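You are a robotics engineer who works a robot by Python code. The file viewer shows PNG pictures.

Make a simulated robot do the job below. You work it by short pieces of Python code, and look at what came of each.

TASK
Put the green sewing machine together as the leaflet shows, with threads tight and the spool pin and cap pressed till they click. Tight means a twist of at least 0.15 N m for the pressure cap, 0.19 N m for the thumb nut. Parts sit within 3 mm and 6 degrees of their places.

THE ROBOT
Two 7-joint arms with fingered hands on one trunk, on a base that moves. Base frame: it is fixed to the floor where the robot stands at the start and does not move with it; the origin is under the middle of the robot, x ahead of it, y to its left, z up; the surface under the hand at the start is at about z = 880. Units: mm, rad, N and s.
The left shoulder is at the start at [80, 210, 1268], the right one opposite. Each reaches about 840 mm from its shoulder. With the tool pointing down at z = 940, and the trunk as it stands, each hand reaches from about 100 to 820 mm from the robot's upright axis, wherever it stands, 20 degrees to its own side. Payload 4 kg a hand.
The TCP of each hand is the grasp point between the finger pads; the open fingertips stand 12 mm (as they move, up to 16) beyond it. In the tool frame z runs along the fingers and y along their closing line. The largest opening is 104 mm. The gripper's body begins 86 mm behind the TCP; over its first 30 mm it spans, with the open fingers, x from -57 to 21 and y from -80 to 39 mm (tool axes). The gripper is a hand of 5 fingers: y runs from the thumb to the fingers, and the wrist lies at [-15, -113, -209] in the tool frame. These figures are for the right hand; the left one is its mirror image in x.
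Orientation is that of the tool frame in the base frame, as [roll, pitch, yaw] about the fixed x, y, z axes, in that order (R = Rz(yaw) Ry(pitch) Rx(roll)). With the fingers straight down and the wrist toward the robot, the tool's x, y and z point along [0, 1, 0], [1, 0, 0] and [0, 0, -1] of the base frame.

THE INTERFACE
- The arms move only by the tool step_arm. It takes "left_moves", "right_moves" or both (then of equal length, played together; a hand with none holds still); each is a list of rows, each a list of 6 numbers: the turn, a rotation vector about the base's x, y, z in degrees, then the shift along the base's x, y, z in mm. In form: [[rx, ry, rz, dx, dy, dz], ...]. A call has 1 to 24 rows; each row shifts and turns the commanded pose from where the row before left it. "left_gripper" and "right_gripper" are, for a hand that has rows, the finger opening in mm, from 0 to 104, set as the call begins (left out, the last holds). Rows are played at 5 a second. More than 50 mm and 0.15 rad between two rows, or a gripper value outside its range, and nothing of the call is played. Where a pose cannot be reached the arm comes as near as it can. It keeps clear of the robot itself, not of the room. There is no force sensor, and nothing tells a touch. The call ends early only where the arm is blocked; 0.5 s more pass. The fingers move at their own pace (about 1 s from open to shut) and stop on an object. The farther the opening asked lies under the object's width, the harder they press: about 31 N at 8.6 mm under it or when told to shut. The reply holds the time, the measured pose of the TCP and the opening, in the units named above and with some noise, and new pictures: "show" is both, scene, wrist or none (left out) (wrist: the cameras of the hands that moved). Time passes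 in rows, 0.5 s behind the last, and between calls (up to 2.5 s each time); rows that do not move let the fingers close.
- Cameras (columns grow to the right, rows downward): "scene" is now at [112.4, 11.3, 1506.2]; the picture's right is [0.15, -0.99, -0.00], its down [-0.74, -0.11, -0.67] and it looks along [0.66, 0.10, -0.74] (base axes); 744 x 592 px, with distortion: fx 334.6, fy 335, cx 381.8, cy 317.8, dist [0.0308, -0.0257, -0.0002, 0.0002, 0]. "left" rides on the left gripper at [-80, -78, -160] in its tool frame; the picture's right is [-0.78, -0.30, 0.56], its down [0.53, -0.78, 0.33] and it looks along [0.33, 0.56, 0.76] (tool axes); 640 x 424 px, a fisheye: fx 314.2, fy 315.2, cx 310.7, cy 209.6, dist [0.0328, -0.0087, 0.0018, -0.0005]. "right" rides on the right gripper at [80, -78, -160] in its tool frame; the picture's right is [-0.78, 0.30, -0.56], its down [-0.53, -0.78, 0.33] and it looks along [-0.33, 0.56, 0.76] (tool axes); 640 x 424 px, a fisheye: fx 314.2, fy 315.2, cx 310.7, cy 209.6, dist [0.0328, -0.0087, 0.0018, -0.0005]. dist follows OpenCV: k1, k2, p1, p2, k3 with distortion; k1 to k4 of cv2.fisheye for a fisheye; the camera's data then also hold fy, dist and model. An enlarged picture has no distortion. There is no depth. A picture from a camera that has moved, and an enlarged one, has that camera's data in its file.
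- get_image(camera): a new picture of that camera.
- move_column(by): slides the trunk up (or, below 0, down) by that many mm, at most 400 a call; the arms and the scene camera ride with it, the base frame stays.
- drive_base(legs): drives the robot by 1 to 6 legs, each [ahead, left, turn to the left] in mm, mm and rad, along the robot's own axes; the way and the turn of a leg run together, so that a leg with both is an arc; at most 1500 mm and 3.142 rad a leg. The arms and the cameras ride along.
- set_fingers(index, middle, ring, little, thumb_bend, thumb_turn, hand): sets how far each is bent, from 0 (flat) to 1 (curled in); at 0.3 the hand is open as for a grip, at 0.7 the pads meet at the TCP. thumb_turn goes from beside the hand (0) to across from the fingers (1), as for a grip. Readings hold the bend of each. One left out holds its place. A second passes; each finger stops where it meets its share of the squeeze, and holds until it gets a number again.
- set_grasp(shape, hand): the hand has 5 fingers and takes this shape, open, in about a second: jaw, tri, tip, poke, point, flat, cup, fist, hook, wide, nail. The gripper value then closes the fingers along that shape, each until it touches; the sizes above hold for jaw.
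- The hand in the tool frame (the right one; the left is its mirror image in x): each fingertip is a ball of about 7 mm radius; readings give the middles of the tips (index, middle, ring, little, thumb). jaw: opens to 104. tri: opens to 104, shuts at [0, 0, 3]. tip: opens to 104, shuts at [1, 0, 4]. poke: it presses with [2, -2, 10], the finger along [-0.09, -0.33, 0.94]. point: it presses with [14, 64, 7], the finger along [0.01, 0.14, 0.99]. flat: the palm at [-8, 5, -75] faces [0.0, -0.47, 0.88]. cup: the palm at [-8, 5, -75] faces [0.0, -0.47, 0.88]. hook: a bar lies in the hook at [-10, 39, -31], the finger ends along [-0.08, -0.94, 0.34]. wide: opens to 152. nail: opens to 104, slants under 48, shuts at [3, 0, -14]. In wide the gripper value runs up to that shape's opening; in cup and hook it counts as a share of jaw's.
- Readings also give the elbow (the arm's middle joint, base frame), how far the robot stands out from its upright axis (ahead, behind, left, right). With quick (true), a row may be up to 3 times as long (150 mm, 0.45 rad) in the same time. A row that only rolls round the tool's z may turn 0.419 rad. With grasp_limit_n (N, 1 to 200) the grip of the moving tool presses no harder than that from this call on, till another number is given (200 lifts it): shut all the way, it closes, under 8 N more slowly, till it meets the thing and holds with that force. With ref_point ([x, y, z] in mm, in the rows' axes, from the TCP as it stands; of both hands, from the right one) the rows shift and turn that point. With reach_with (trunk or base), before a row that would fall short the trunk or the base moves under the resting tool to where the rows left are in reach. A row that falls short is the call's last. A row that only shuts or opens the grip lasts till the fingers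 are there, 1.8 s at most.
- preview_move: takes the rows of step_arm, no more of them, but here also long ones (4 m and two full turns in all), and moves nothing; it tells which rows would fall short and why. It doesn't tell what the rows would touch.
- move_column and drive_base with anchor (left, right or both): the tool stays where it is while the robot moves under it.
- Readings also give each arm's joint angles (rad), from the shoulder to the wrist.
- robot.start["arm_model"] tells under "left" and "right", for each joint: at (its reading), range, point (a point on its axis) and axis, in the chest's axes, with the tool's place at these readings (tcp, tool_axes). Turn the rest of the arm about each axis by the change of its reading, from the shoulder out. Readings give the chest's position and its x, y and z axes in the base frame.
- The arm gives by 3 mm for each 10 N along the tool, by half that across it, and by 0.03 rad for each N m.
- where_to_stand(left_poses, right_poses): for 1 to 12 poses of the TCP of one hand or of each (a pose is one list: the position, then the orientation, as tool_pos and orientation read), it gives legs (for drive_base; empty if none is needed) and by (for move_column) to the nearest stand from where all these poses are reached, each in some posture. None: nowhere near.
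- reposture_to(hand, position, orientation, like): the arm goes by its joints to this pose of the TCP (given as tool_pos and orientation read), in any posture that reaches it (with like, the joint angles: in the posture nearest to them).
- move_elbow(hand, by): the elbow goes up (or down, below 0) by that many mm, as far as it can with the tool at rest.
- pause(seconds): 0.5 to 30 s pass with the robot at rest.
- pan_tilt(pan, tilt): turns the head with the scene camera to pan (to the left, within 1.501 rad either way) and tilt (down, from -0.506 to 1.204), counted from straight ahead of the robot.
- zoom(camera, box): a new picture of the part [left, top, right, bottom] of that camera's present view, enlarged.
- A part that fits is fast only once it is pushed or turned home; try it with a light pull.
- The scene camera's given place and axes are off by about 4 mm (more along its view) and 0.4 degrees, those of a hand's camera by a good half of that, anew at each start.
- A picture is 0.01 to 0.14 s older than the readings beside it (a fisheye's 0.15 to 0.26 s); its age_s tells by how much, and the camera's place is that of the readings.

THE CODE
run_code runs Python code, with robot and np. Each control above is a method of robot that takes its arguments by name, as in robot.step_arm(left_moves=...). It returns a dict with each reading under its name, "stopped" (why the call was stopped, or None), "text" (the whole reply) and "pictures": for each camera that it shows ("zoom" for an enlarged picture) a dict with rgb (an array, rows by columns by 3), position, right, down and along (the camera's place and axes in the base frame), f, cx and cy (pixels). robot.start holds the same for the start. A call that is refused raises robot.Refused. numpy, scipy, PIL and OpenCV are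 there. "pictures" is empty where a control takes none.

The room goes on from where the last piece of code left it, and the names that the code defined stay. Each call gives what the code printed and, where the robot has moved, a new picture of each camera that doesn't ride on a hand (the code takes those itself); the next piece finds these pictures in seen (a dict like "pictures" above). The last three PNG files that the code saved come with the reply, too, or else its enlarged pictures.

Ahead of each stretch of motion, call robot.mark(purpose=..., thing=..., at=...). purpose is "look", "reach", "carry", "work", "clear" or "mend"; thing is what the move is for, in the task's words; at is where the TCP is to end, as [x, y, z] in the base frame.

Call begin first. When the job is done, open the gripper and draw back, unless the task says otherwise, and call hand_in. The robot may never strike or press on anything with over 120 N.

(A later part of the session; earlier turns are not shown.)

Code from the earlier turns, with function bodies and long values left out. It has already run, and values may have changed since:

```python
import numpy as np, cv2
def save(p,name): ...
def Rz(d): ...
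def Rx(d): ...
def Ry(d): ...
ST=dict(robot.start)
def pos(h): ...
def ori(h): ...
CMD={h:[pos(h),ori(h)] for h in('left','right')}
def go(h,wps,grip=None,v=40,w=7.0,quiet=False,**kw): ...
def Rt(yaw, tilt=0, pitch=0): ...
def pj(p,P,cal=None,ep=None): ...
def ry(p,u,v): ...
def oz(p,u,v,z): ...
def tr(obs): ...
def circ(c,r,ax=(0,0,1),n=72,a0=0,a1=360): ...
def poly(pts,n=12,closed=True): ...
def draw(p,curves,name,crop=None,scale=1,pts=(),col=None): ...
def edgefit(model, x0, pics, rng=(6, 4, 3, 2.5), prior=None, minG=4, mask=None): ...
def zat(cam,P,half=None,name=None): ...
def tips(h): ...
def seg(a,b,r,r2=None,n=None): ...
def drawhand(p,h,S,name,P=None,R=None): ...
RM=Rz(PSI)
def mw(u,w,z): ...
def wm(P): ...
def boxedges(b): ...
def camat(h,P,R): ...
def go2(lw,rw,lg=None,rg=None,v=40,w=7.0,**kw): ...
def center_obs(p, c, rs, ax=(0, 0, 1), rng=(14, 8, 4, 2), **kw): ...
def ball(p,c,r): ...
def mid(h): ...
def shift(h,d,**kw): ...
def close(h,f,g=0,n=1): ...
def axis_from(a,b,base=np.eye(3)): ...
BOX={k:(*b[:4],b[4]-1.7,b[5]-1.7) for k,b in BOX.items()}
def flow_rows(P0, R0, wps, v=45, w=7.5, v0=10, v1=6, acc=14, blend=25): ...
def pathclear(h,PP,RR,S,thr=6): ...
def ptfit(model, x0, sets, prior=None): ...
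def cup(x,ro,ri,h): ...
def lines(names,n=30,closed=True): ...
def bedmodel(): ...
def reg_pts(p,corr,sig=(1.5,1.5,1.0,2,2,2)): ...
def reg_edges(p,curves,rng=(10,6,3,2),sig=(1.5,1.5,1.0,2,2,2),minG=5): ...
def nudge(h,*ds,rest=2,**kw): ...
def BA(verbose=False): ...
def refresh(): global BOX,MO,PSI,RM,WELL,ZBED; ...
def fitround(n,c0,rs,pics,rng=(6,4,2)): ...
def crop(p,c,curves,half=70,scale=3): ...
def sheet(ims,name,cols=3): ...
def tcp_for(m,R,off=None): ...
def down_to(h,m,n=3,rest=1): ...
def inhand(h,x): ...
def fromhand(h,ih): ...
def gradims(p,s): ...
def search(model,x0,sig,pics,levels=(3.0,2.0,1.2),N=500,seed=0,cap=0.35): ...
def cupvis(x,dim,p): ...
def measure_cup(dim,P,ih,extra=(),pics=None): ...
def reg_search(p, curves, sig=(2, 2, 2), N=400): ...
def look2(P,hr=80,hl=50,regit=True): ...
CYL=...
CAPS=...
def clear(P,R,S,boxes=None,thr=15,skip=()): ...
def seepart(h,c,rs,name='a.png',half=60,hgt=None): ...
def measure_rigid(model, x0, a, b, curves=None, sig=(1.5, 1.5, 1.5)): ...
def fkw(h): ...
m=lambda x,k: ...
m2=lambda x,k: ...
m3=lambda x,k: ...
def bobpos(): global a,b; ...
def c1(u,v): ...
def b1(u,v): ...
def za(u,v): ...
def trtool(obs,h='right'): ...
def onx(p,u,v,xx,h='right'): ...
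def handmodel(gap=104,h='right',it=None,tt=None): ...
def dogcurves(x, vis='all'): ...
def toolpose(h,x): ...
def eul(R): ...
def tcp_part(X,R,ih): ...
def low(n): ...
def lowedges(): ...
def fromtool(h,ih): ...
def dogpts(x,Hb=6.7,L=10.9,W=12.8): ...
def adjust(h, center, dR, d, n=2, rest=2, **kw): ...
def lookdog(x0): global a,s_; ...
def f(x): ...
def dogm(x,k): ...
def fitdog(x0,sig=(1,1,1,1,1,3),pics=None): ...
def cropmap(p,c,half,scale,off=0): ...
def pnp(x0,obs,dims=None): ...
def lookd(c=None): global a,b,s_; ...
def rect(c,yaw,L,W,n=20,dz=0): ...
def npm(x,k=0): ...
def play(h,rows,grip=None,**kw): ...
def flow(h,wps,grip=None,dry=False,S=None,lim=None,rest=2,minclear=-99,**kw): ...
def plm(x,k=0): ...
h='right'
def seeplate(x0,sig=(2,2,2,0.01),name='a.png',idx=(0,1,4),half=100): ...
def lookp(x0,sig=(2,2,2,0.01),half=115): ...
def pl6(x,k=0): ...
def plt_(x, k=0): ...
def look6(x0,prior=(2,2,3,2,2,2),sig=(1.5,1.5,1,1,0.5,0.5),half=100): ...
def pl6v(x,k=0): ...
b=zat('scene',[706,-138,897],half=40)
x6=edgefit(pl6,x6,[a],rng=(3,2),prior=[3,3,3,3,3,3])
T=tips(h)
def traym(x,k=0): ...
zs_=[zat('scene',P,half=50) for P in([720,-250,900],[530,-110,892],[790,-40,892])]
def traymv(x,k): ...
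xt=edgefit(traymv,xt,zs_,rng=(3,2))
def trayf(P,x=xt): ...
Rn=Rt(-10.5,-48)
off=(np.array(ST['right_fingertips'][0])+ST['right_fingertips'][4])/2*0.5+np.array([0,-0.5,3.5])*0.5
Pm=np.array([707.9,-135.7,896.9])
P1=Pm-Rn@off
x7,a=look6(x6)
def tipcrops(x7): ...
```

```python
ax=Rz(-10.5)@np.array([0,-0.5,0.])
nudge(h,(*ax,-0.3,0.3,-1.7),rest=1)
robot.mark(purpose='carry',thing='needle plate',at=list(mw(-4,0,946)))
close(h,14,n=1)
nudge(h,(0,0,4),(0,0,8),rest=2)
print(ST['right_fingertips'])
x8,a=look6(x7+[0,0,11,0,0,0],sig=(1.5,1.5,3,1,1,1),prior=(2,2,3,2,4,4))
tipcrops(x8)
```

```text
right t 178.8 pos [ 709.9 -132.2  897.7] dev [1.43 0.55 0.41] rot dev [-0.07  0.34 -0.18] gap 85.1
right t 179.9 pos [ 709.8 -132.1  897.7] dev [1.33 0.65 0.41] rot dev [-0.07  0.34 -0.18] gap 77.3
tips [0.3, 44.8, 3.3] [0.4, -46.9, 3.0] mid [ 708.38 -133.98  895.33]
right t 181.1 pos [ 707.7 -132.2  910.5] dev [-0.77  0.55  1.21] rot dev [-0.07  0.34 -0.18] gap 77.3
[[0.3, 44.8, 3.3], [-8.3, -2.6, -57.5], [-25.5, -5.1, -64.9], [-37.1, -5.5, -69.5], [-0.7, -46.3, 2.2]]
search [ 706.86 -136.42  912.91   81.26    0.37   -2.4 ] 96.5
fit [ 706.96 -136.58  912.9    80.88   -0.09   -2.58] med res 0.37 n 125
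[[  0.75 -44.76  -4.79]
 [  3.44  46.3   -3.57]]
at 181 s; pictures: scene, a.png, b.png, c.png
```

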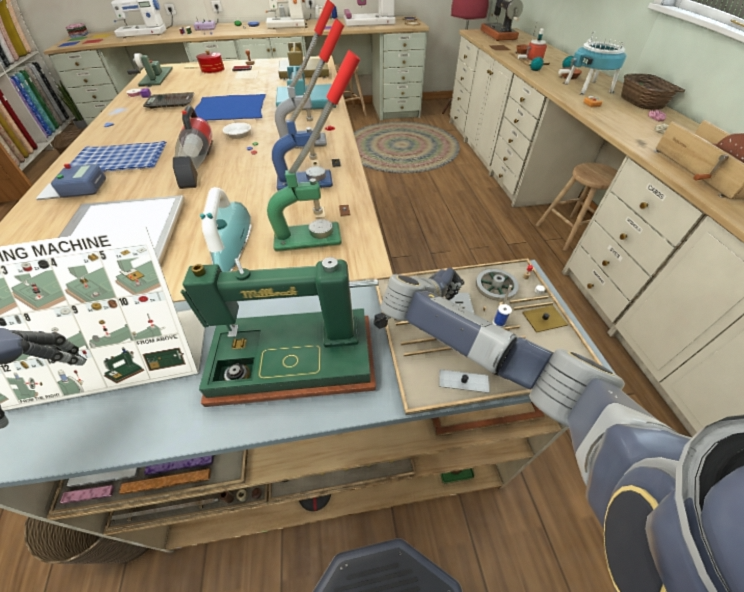

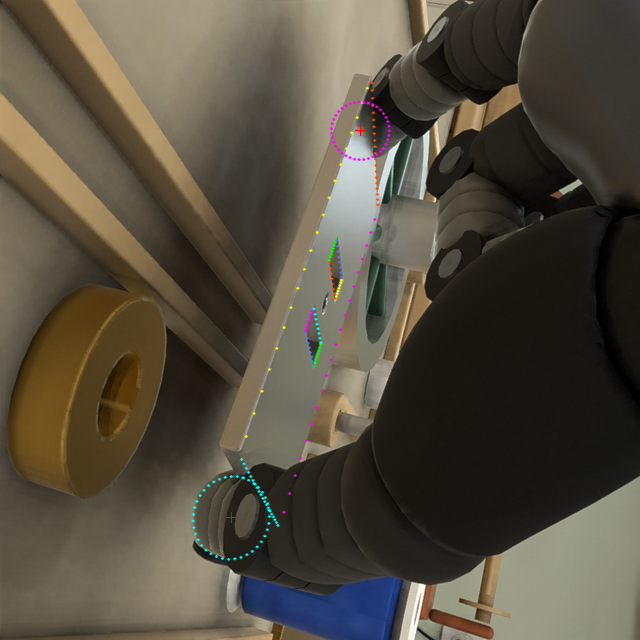

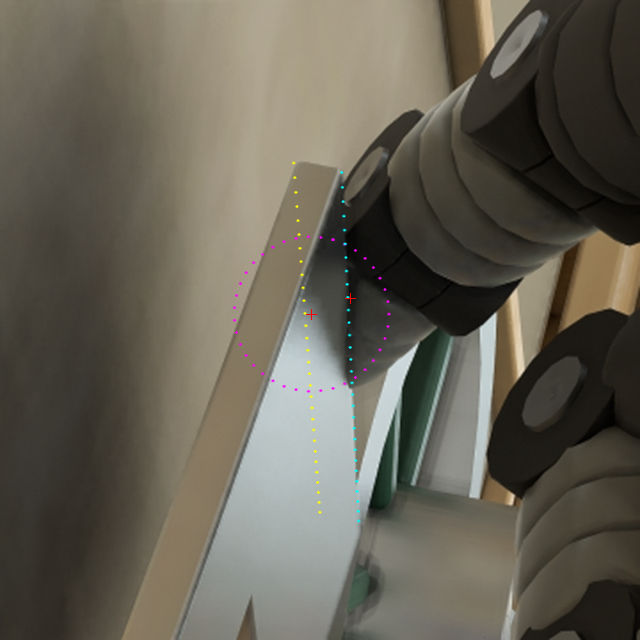

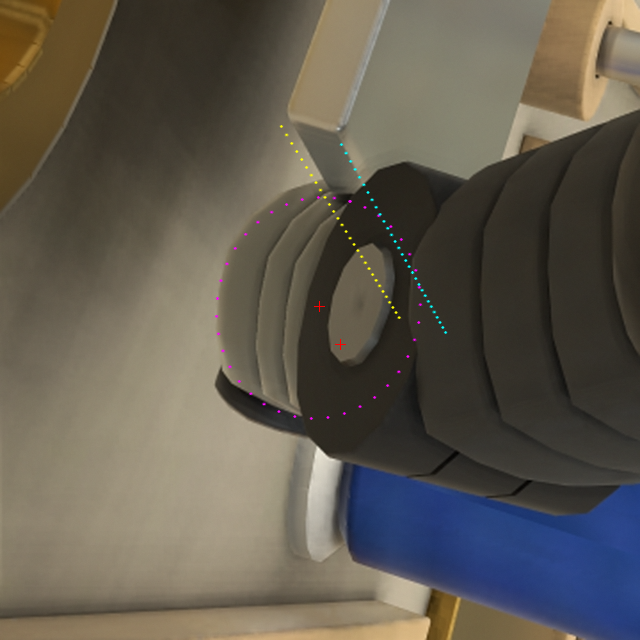

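```python
Rp_=Rt(84.33,-66); ihp=(ori(h).T@(x8[:3]-pos(h)), ori(h).T@(Rz(x8[3])@Ry(x8[5])@Rx(x8[4])))
Pe=tcp_part(mw(-14,0,957),Rp_,ihp)
wps=[([680,-135,940],Rt(5,-49)),([600,-40,995],Rt(55,-53)),([575,200,995],Rt(80,-60)),(tcp_part(mw(-75,-10,964),Rt(84.33,-65),ihp),Rt(84.33,-65)),(Pe,Rp_)]
flow(h,wps,v=48,w=7.8,v0=14,v1=8,acc=16,blend=40,minclear=2,rest=2)
print(ST['right_fingertips'])
x9=fromtool(h,ihp); print(x9)
a=zat('right',x9[:3],half=100); b=zat('scene',x9[:3],half=45); c=zat('left',x9[:3],half=60)
cv_=bedmodel()
x10=search(pl6,x9,[2,2,2,1,1,6],[b,c],N=500); x10=edgefit(pl6,x10,[b,c],rng=(3,2))
draw(a,pl6(x10)+cv_,'a.png'); draw(b,pl6(x10)+cv_,'b.png'); draw(c,pl6(x10)+cv_,'c.png'); print(wm(x10[:3]),(tips(h)[[0,4]]-x10[:3])@(Rz(x10[3])@Ry(x10[5])@Rx(x10[4])))
```

```text
rows 21 near {} | every row is in reach
right t 186.0 pos [665.  363.3 952.6] dev [ 1.27  2.02 -0.76] rot dev [-0.12  0.12 -0.04] gap 77.8
elbow [429.0, -31.0, 1081.7] [-0.147, 0.897, -1.456, 1.227, -0.328, -0.787, 0.106]
[[1.4, 44.8, 3.7], [-8.3, -2.6, -57.5], [-24.6, -4.8, -66.0], [-37.1, -5.5, -69.5], [-0.7, -46.3, 2.2]]
[668.49 363.05 956.24 175.93   0.71  15.16]
search [670.73 361.94 953.58 176.1    1.16   9.42] 115.2
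fit [670.87 362.   953.11 175.98   0.97  10.16] med res 0.59 n 151
[-10.47   1.33 953.11] [[  2.39 -45.62  -2.26]
 [  5.05  45.46  -0.54]]
at 186 s; pictures: scene, a.png, b.png, c.png
```

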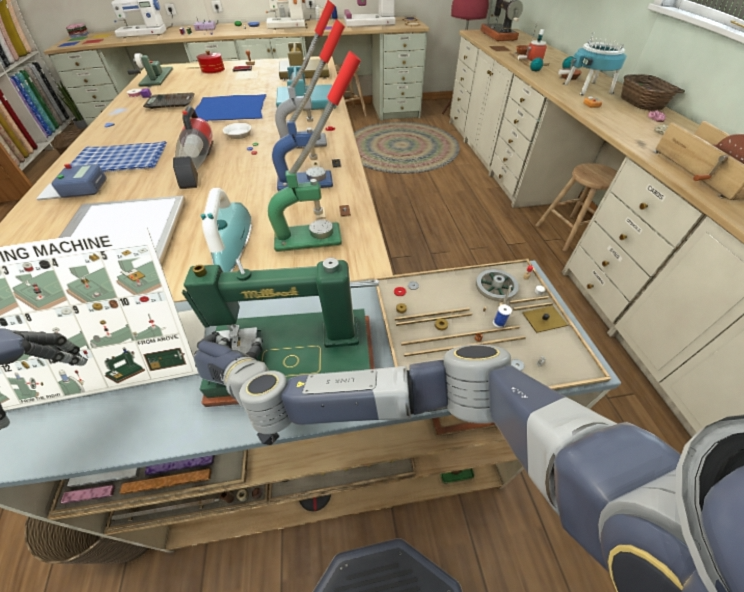

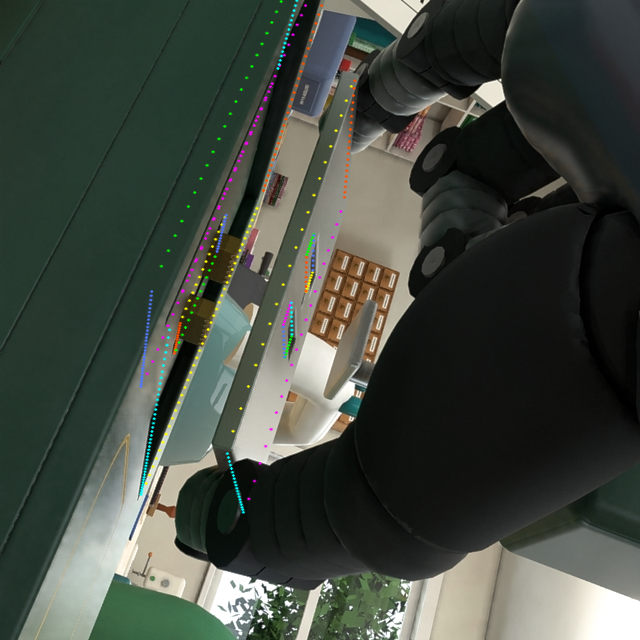

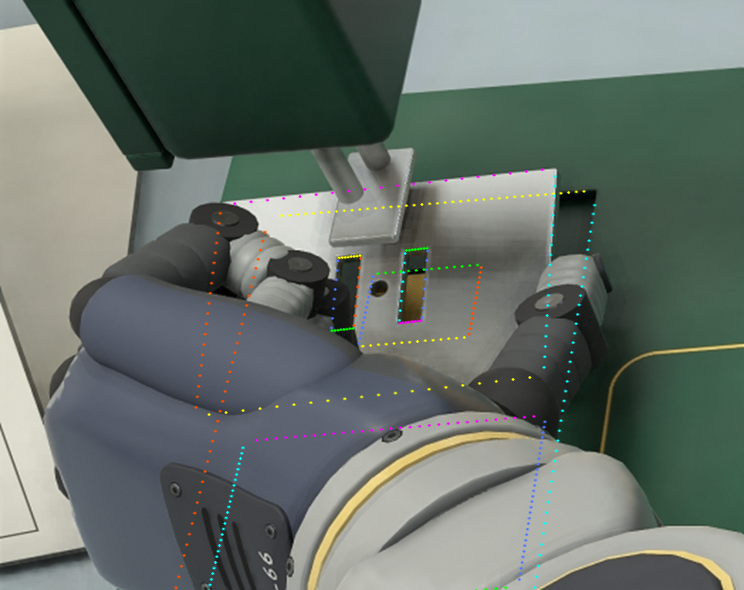

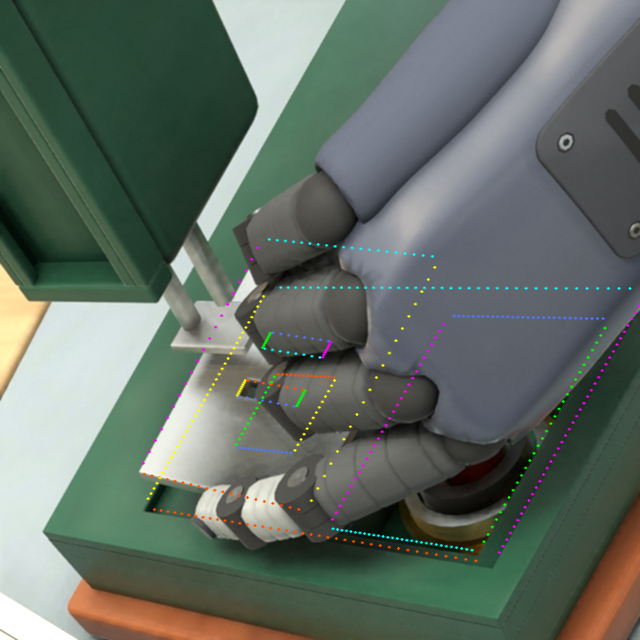

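```python
robot.mark(purpose='carry',thing='needle plate',at=list(mw(-6,0,943)))
Rc=Rz(x10[3])@Ry(x10[5])@Rx(x10[4]); Rw_=Rz(174.33)@Ry(13.5); dR=Rw_@Rc.T
d=mw(-2.3,0,943.5)-x10[:3]
adjust(h,x10[:3],dR,d*[0.8,1,0.45],n=2,rest=0)
nudge(h,d*[0.2,0,0.35],d*[0,0,0.2],rest=1)
x0=np.r_[mw(-2.3,0,943.5),174.33,0,12]
a=zat('right',x0[:3],half=100); b=zat('scene',x0[:3],half=45); c=zat('left',x0[:3],half=60)
x11=search(pl6,x0,[1.5,1.5,2,1,1.5,5],[b,c],N=500); x11=edgefit(pl6,x11,[b,c],rng=(3,2))
draw(a,[],'a.png'); draw(b,pl6(x11)+cv_[:4],'b.png'); draw(c,pl6(x11)+cv_[:4],'c.png'); print(wm(x11[:3]),(tips(h)[[0,4]]-x11[:3])@(Rz(x11[3])@Ry(x11[5])@Rx(x11[4])))
```

```text
right t 187.5 pos [671.7 359.6 948.9] dev [1.49 0.29 0.2 ] rot dev [0.05 0.01 0.24] gap 78.2
right t 188.5 pos [672.4 359.4 943. ] dev [ 0.59  0.09 -0.42] rot dev [-0.06 -0.03  0.2 ] gap 78.6
search [678.7  357.9  945.58 174.42  -1.24  13.44] 130.3
fit [678.93 357.93 945.53 173.99  -0.26  14.27] med res 0.49 n 155
[ -2.04  -1.92 945.53] [[  3.83 -45.93  -2.09]
 [  5.29  45.46  -1.95]]
at 189 s; pictures: scene, a.png, b.png, c.png
```

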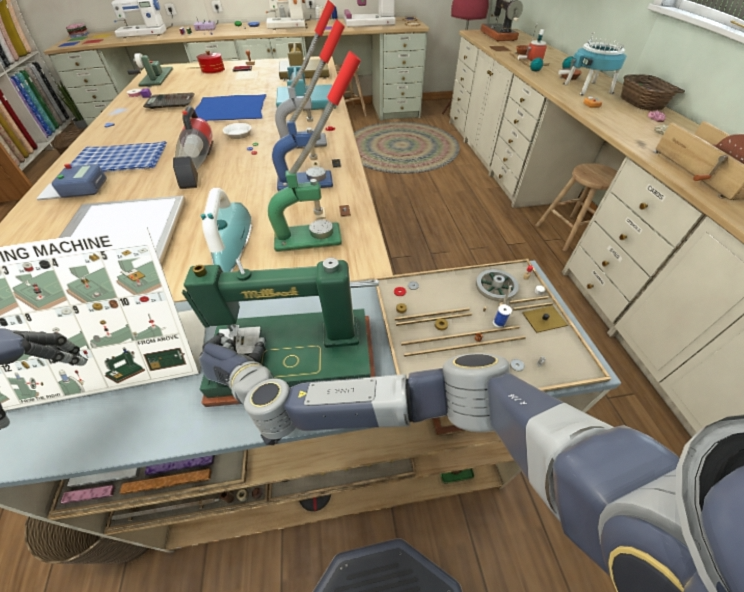

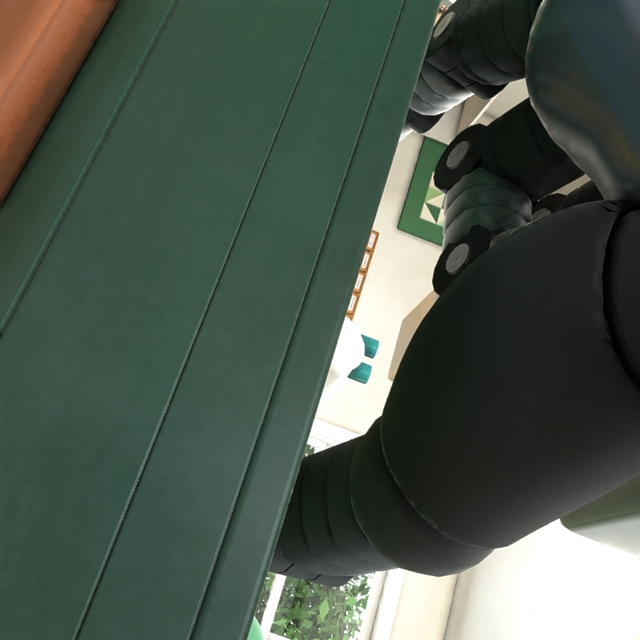

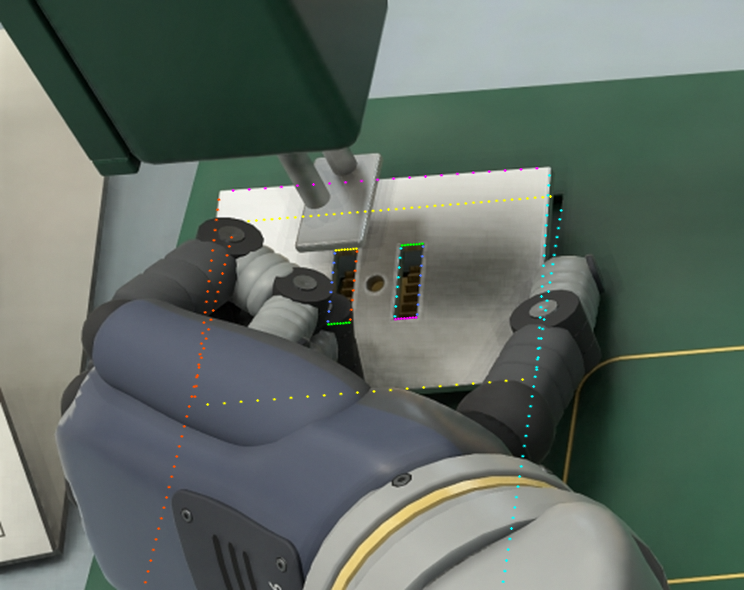

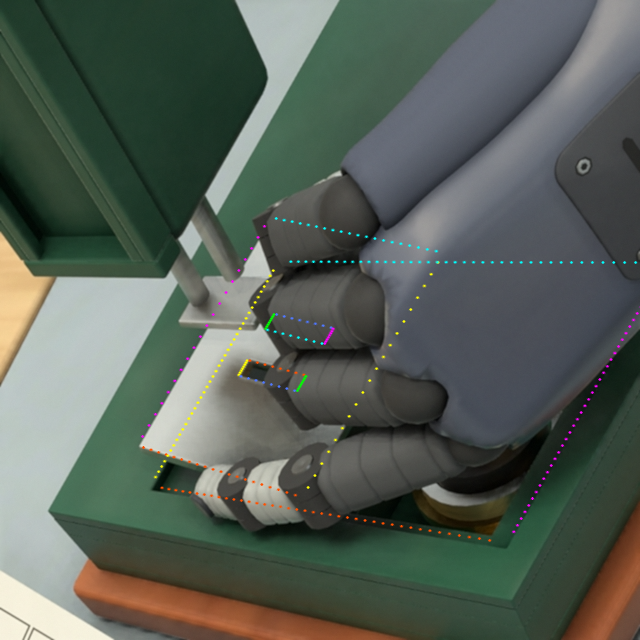

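```python
nudge(h,RM@[0,1.8,-0.3],(0,0,-2.2),rest=1)
def lookpl(x0,sig=(1.5,1.5,1.5,1,1.5,3)):
    b=zat('scene',x0[:3],half=45); c=zat('left',x0[:3],half=60)
    x=search(pl6,x0,sig,[b,c],N=500); x=edgefit(pl6,x,[b,c],rng=(3,2))
    draw(b,pl6(x)+cv_[:4],'b.png'); draw(c,pl6(x)+cv_[:4],'c.png'); print(wm(x[:3]),(tips(h)[[0,4]]-x[:3])@(Rz(x[3])@Ry(x[5])@Rx(x[4]))); return x,b,c
x12,b,c=lookpl(np.r_[mw(-2,0,943.2),174.2,0,13.5])
```

```text
right t 189.2 pos [673.5 361.3 942.2] dev [1.52 0.2  1.28] rot dev [-0.11 -0.08  0.21] gap 78.7
search [678.47 360.23 945.09 174.48  -0.03  13.88] 131.3
fit [678.62 360.24 944.8  174.48   0.43  15.22] med res 0.41 n 159
[ -2.58   0.34 944.8 ] [[  2.12 -45.72  -2.07]
 [  3.31  45.49  -2.7 ]]
at 189 s; pictures: scene, b.png, c.png
```

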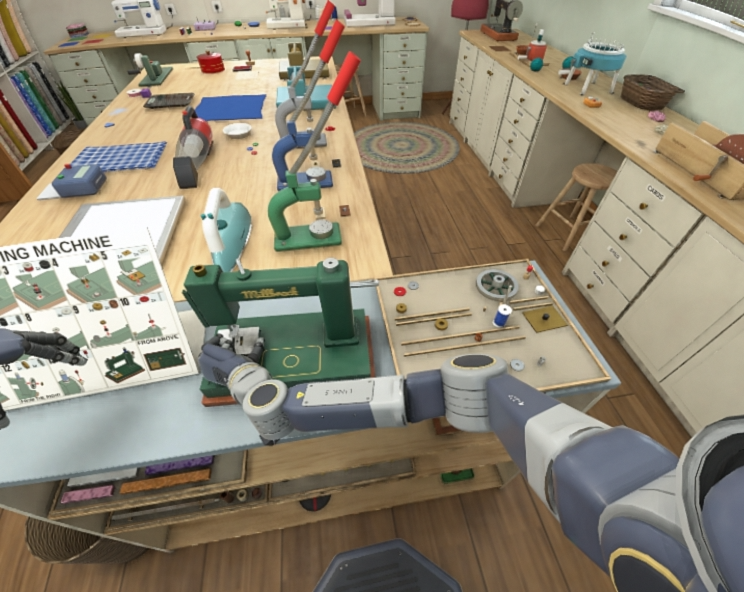

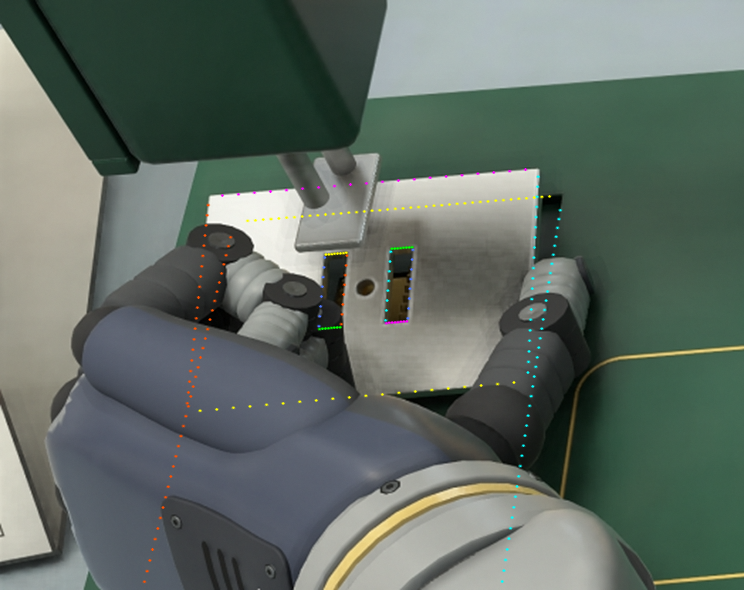

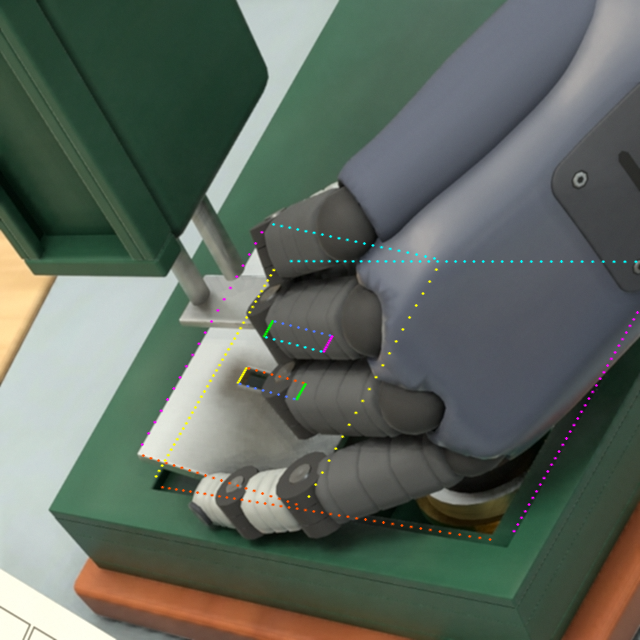

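```python
robot.mark(purpose='clear',thing='needle plate',at=list(pos(h)+[0,0,2]))
nudge(h,(0,0,0.8),(0,0,1.5),rest=1,grip=88)
x13,b,c=lookpl(np.r_[mw(-0.7,0,937),174.3,0,3],sig=(1.5,1,2,1,2,5))
```

```text
right t 190.6 pos [673.3 361.8 943.7] dev [1.32 0.7  0.48] rot dev [-0.06  0.08  0.15] gap 87.7
search [679.68 360.31 937.94 176.43  -3.95   7.84] 121.9
fit [679.59 360.34 938.   175.62  -2.84   9.04] med res 0.6 n 156
[ -1.63   0.54 938.  ] [[ -0.27 -50.27   2.46]
 [  4.48  49.95   8.8 ]]
at 191 s; pictures: scene, b.png, c.png
```

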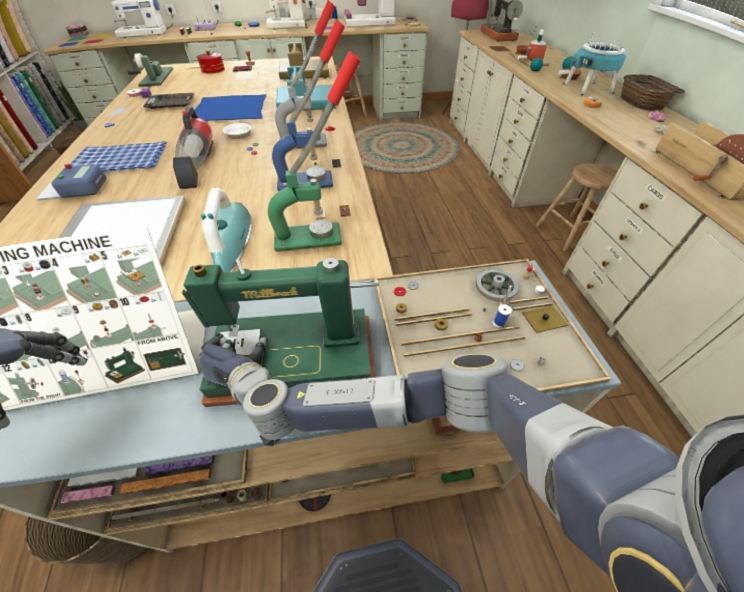

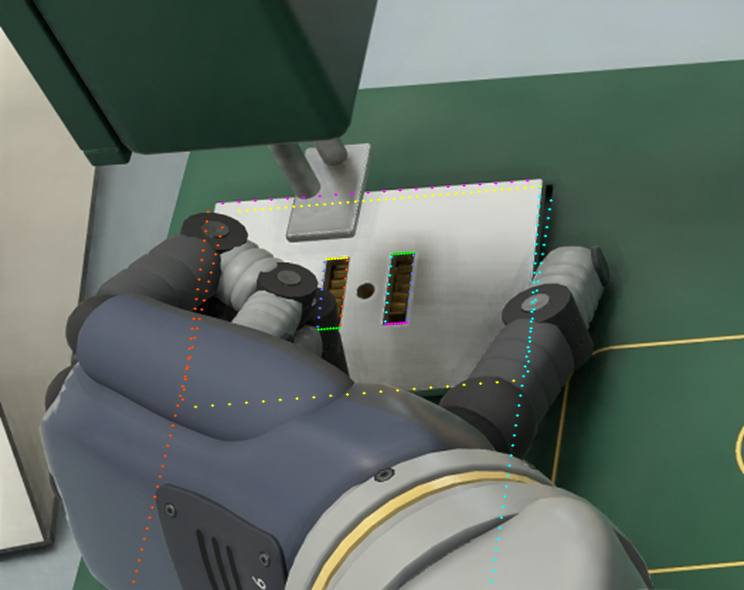

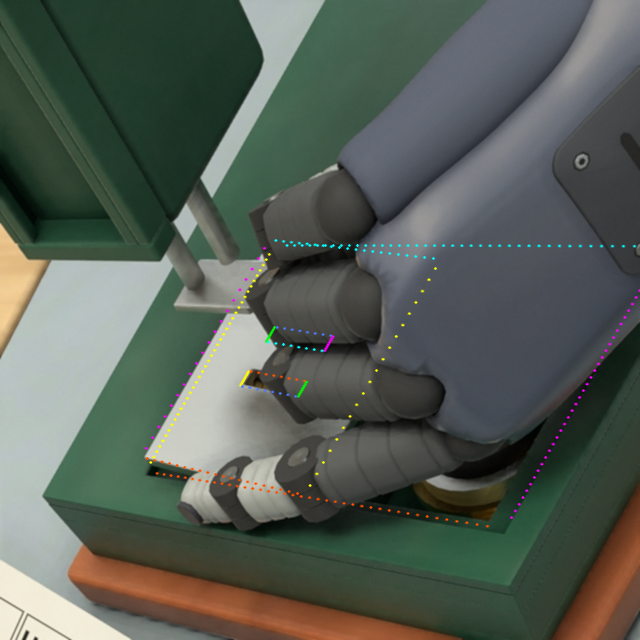

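```python
b=zat('scene',mw(0,-10,938),half=16); save(b,'a.png'); c=zat('left',mw(15,35,938),half=25); save(c,'c.png')
x13,b,c_=lookpl(x13,sig=(1,1,1,1,1.5,2)); c=zat('left',mw(15,35,938),half=25); save(c,'c.png')
```

```text
search [679.77 360.14 937.88 176.65  -4.42   7.83] 120.3
fit [679.84 360.36 937.65 176.91  -3.56   8.48] med res 0.65 n 144
[ -1.37   0.58 937.65] [[ -1.13 -50.27   2.05]
 [  5.86  49.7    9.92]]
at 191 s; pictures: a.png, b.png, c.png
```

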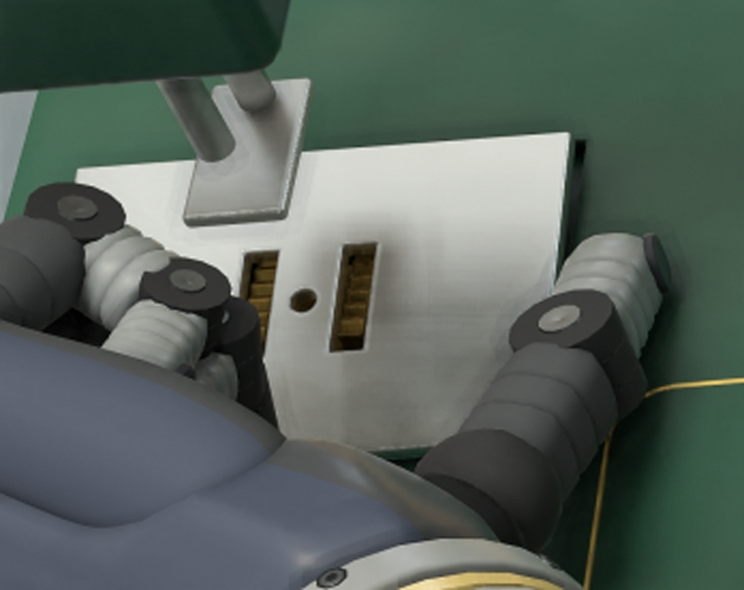

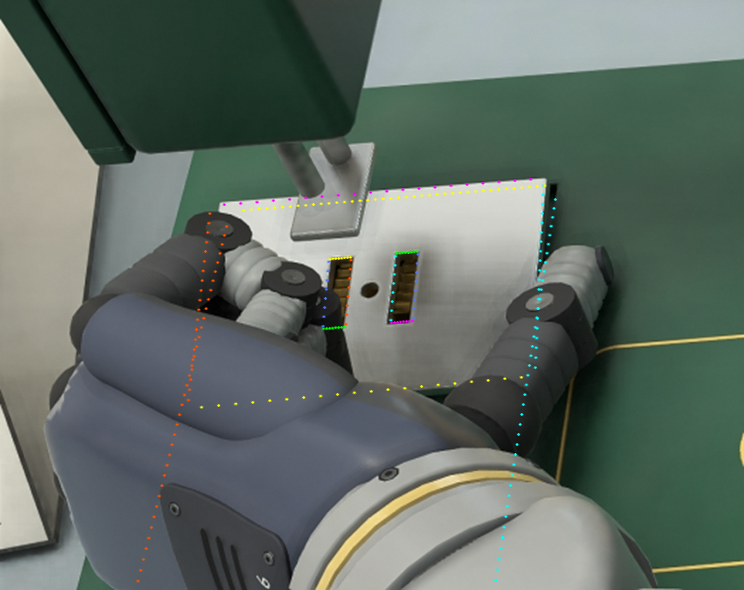

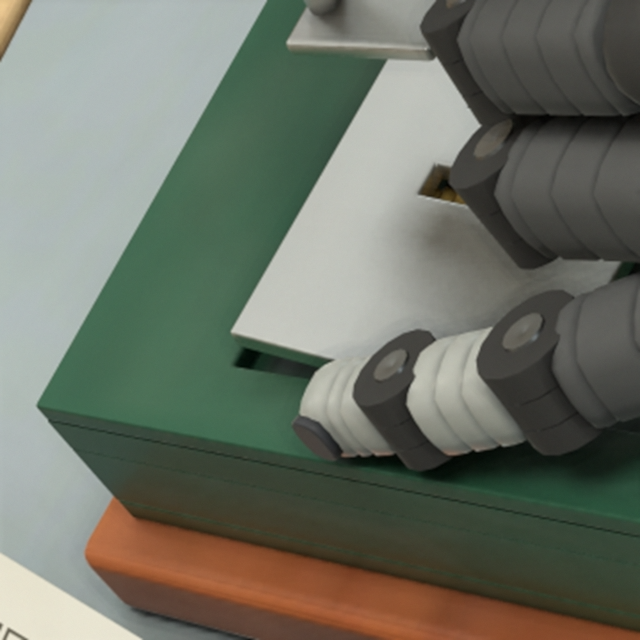

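```python
robot.mark(purpose='work',thing='needle plate',at=list(pos(h)+RM@[3,-5.5,-1]))
nudge(h,RM@[3,-2,-1],RM@[0,-2,0],RM@[0,-1.5,0],rest=2)
x14,b,c_=lookpl(np.r_[mw(-1,0,937),174.5,0,4],sig=(1,1,1.5,1,1.5,4))
b=zat('scene',mw(0,-10,938),half=16); save(b,'a.png'); c=zat('left',mw(15,35,938),half=25); save(c,'c.png')
```

```text
right t 191.7 pos [675.  355.7 942.8] dev [0.57 0.37 0.58] rot dev [-0.03 -0.1   0.25] gap 88.7
search [679.91 360.2  936.97 174.49  -1.3   10.85] 133.8
fit [680.03 360.36 937.3  174.48  -1.44   9.91] med res 0.56 n 155
[ -1.18   0.6  937.3 ] [[ -2.04 -46.59   3.92]
 [  2.76  55.7    6.73]]
at 192 s; pictures: scene, b.png, a.png, c.png
```

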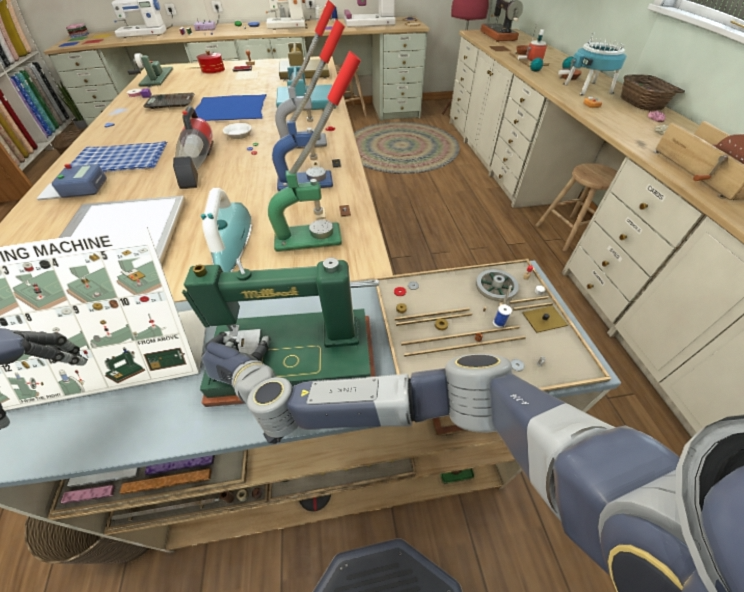

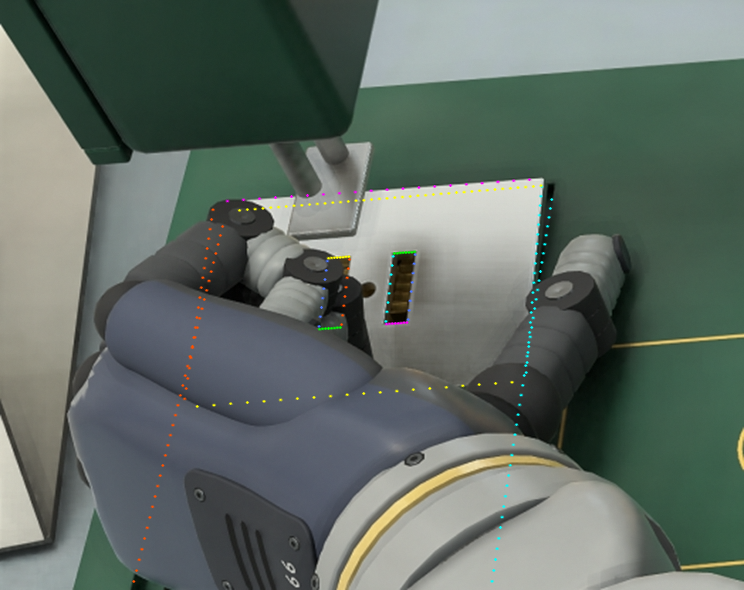

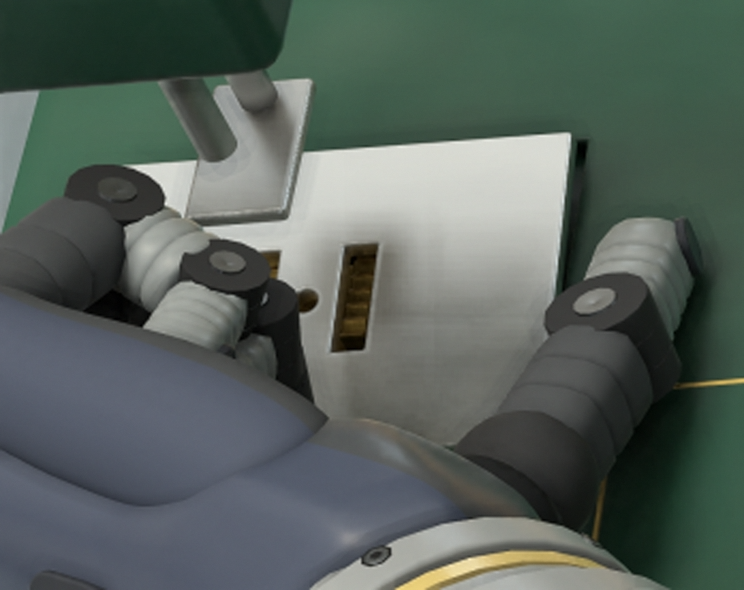

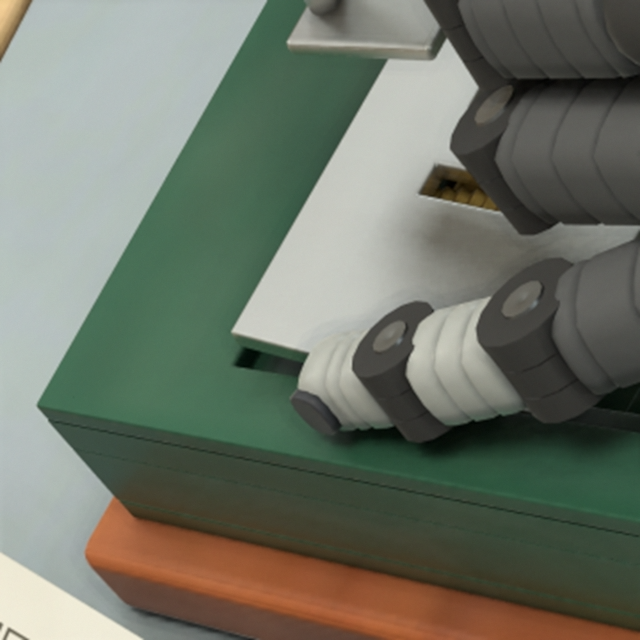

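```python
Rq_=Rt(84.33,-57); off=np.array([0.2,-0.3,3.4])
robot.mark(purpose='reach',thing='needle plate',at=list(mw(-44,0,939)))
P0,R0=CMD[h]
go(h,[(P0+RM@[-6,3,8],R0,12)],quiet=True)
PA=mw(-42,0,948)-Rq_@off; PB=mw(-42,0,937.6)-Rq_@off
print(clear(PB+RM@[8,0,0],Rq_,handmodel(40,h),thr=8))
flow(h,[(PA,Rq_)],grip=40,v=14,w=5,v0=8,v1=8,rest=1,minclear=2)
print(ST['right_fingertips'],[wm(t) for t in tips(h)[[0,4]]])
go(h,[(PB,Rq_,6),(None,None),(None,None)]); print([wm(t) for t in tips(h)[[0,4]]])
b=zat('scene',mw(-15,0,938),half=45); c=zat('left',mw(-15,0,938),half=60); T=tips(h)
draw(b,[ball(b,T[i],7) for i in (0,4)]+cv_[:8],'b.png'); draw(c,[ball(c,T[i],7) for i in (0,4)]+cv_[:8],'c.png')
```

```text
{'bedR': (3.2, [0, -36, -20]), 'bedL': (1.7, [3, 34, -13]), 'recB': (-1.8, [1, 27, 4]), 'recL': (2.1, [1, 29, -1]), 'recR': (3.2, [0, -29, -3])}
rows 4 near {} | every row is in reach
right t 193.9 pos [636.2 363.7 948.7] dev [-0.46 -0.66 -1.32] rot dev [-0.13 -0.23  0.13] gap 36.7
elbow [427.4, -34.7, 1081.8] [-0.131, 0.911, -1.442, 1.314, -0.115, -0.85, 0.024]
[[-0.3, 24.7, 4.3], [-8.6, -4.1, -47.5], [-25.1, -7.3, -56.1], [-35.6, -8.4, -62.3], [0.4, -26.6, 2.8]] [array([-41.41,  24.3 , 946.58]), array([-42.93, -27.  , 946.9 ])]
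right t 194.8 pos [636.6 364.6 940.1] dev [-0.06  0.24  0.48] rot dev [-0.09 -0.12  0.07] gap 39.9
[array([-41.53,  27.04, 938.75]), array([-41.8 , -27.47, 938.32])]
at 195 s; pictures: scene, b.png, c.png
```

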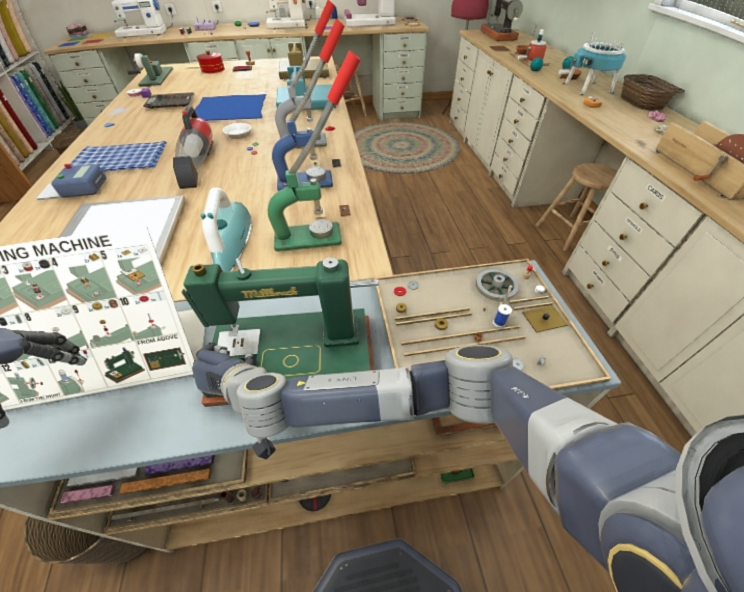

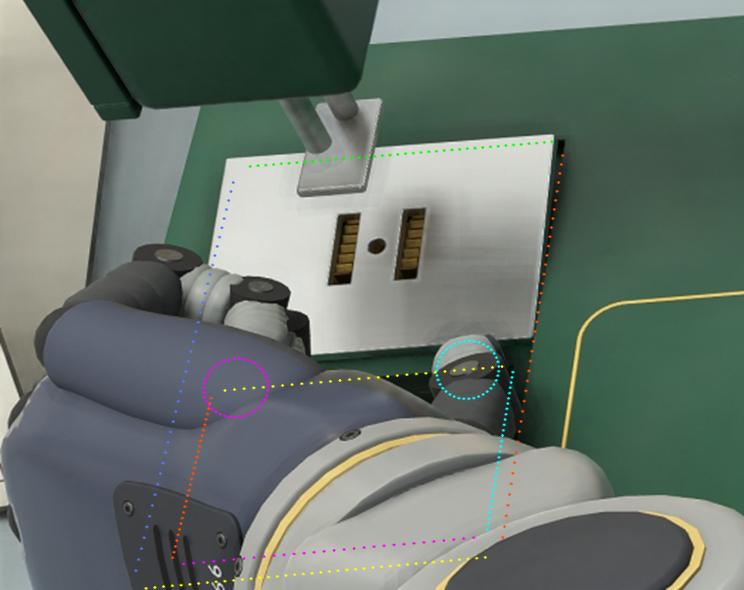

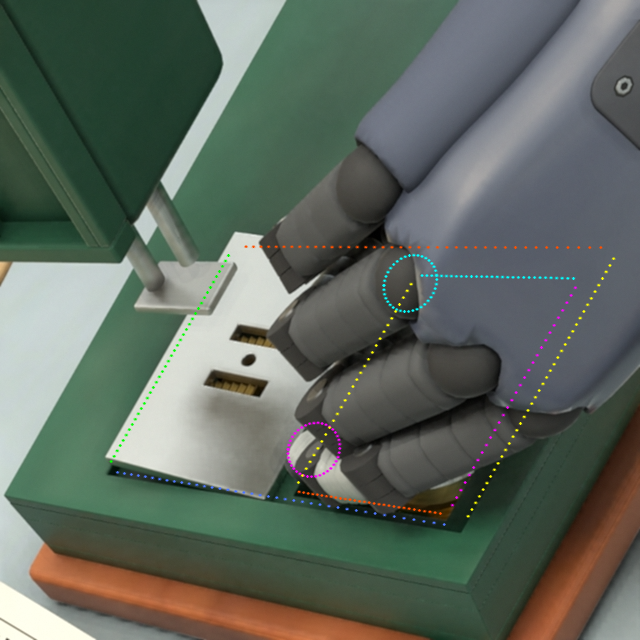

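```python
x15=search(pl6,np.r_[mw(-2,0,938.5),174.3,0,6],[1.5,1,1.5,1,1.5,3],[b,c],N=500); x15=edgefit(pl6,x15,[b,c],rng=(3,2)); print(wm(x15[:3]))
R6=Rz(x15[3])@Ry(x15[5])@Rx(x15[4])
for s1 in(1,-1):
    for s2 in(1,-1): print(wm(x15[:3]+R6@[28.5*s1,40.75*s2,0]))
b2=zat('scene',mw(0,0,938),half=16); draw(b2,pl6(x15),'a.png'); c2=zat('left',mw(0,15,938),half=36); draw(c2,pl6(x15),'c.png')
```

```text
search [679.11 360.07 938.08 173.84   0.54   9.51] 207.0
fit [679.08 360.17 938.41 174.02  -0.05   9.74] med res 0.38 n 230
[ -2.11   0.32 938.41]
[-30.42 -40.28 933.55]
[-29.99  41.22 933.62]
[ 25.76 -40.58 943.19]
[ 26.19  40.92 943.26]
at 195 s; pictures: a.png, c.png
```

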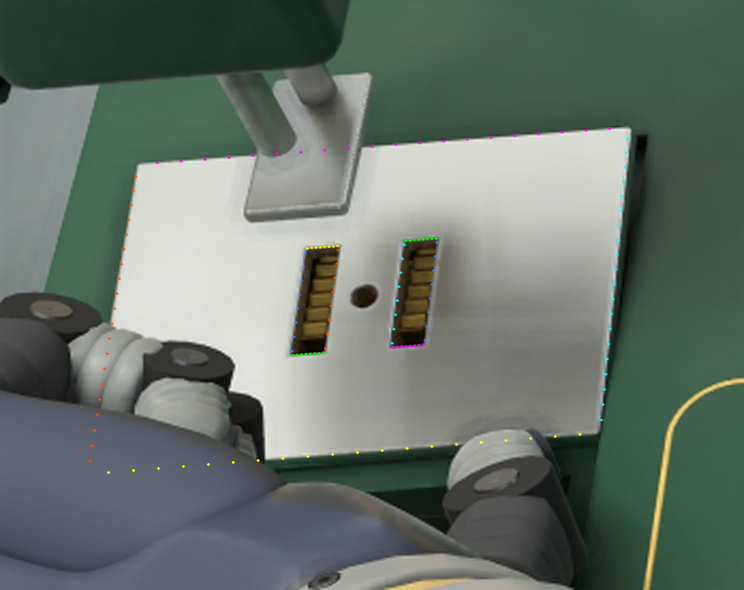

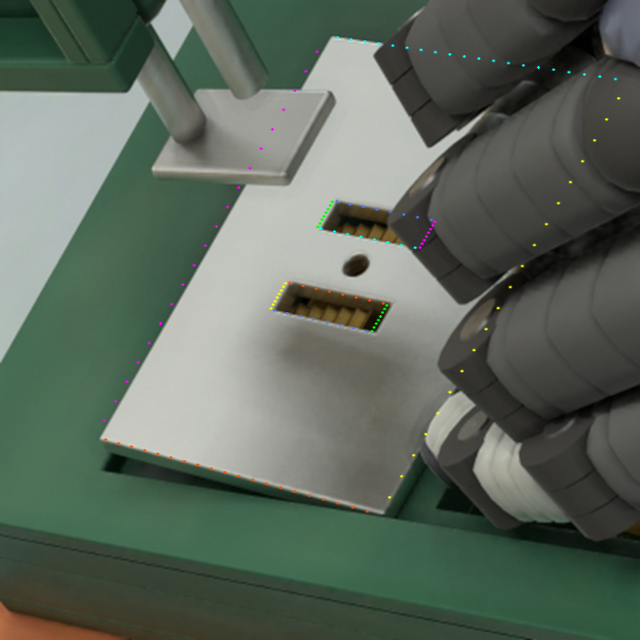

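```python
robot.mark(purpose='work',thing='needle plate',at=list(pos(h)+RM@[9,0,0]))
nudge(h,RM@[4,0,-0.7],RM@[2.5,0,0],RM@[2.3,0,0],rest=1); print([wm(t) for t in tips(h)[[0,4]]],ST['right_finger_gap'])
b=zat('scene',mw(-5,0,938),half=45); c=zat('left',mw(-5,0,938),half=60)
x16=search(pl6,np.r_[mw(-0.5,0,936),174.3,0,2],[1,1,1.5,1,1.5,3],[b,c],N=500); x16=edgefit(pl6,x16,[b,c],rng=(3,2)); print(wm(x16[:3]))
b2=zat('scene',mw(0,0,938),half=16); save(b2,'a.png'); c2=zat('left',mw(0,15,938),half=36); save(c2,'c.png')
```

```text
right t 195.8 pos [643.7 364.7 938.6] dev [-1.71  1.21 -0.32] rot dev [-0.2  -0.22  0.04] gap 40.6
[array([-34.46,  27.83, 937.21]), array([-34.75, -26.67, 936.87])] 40.6
search [681.51 359.8  935.08 174.35   0.21  -0.19] 195.0
fit [681.88 359.82 935.21 174.4   -0.16   0.41] med res 0.36 n 194
[  0.71   0.25 935.21]
at 196 s; pictures: scene, a.png, c.png
```

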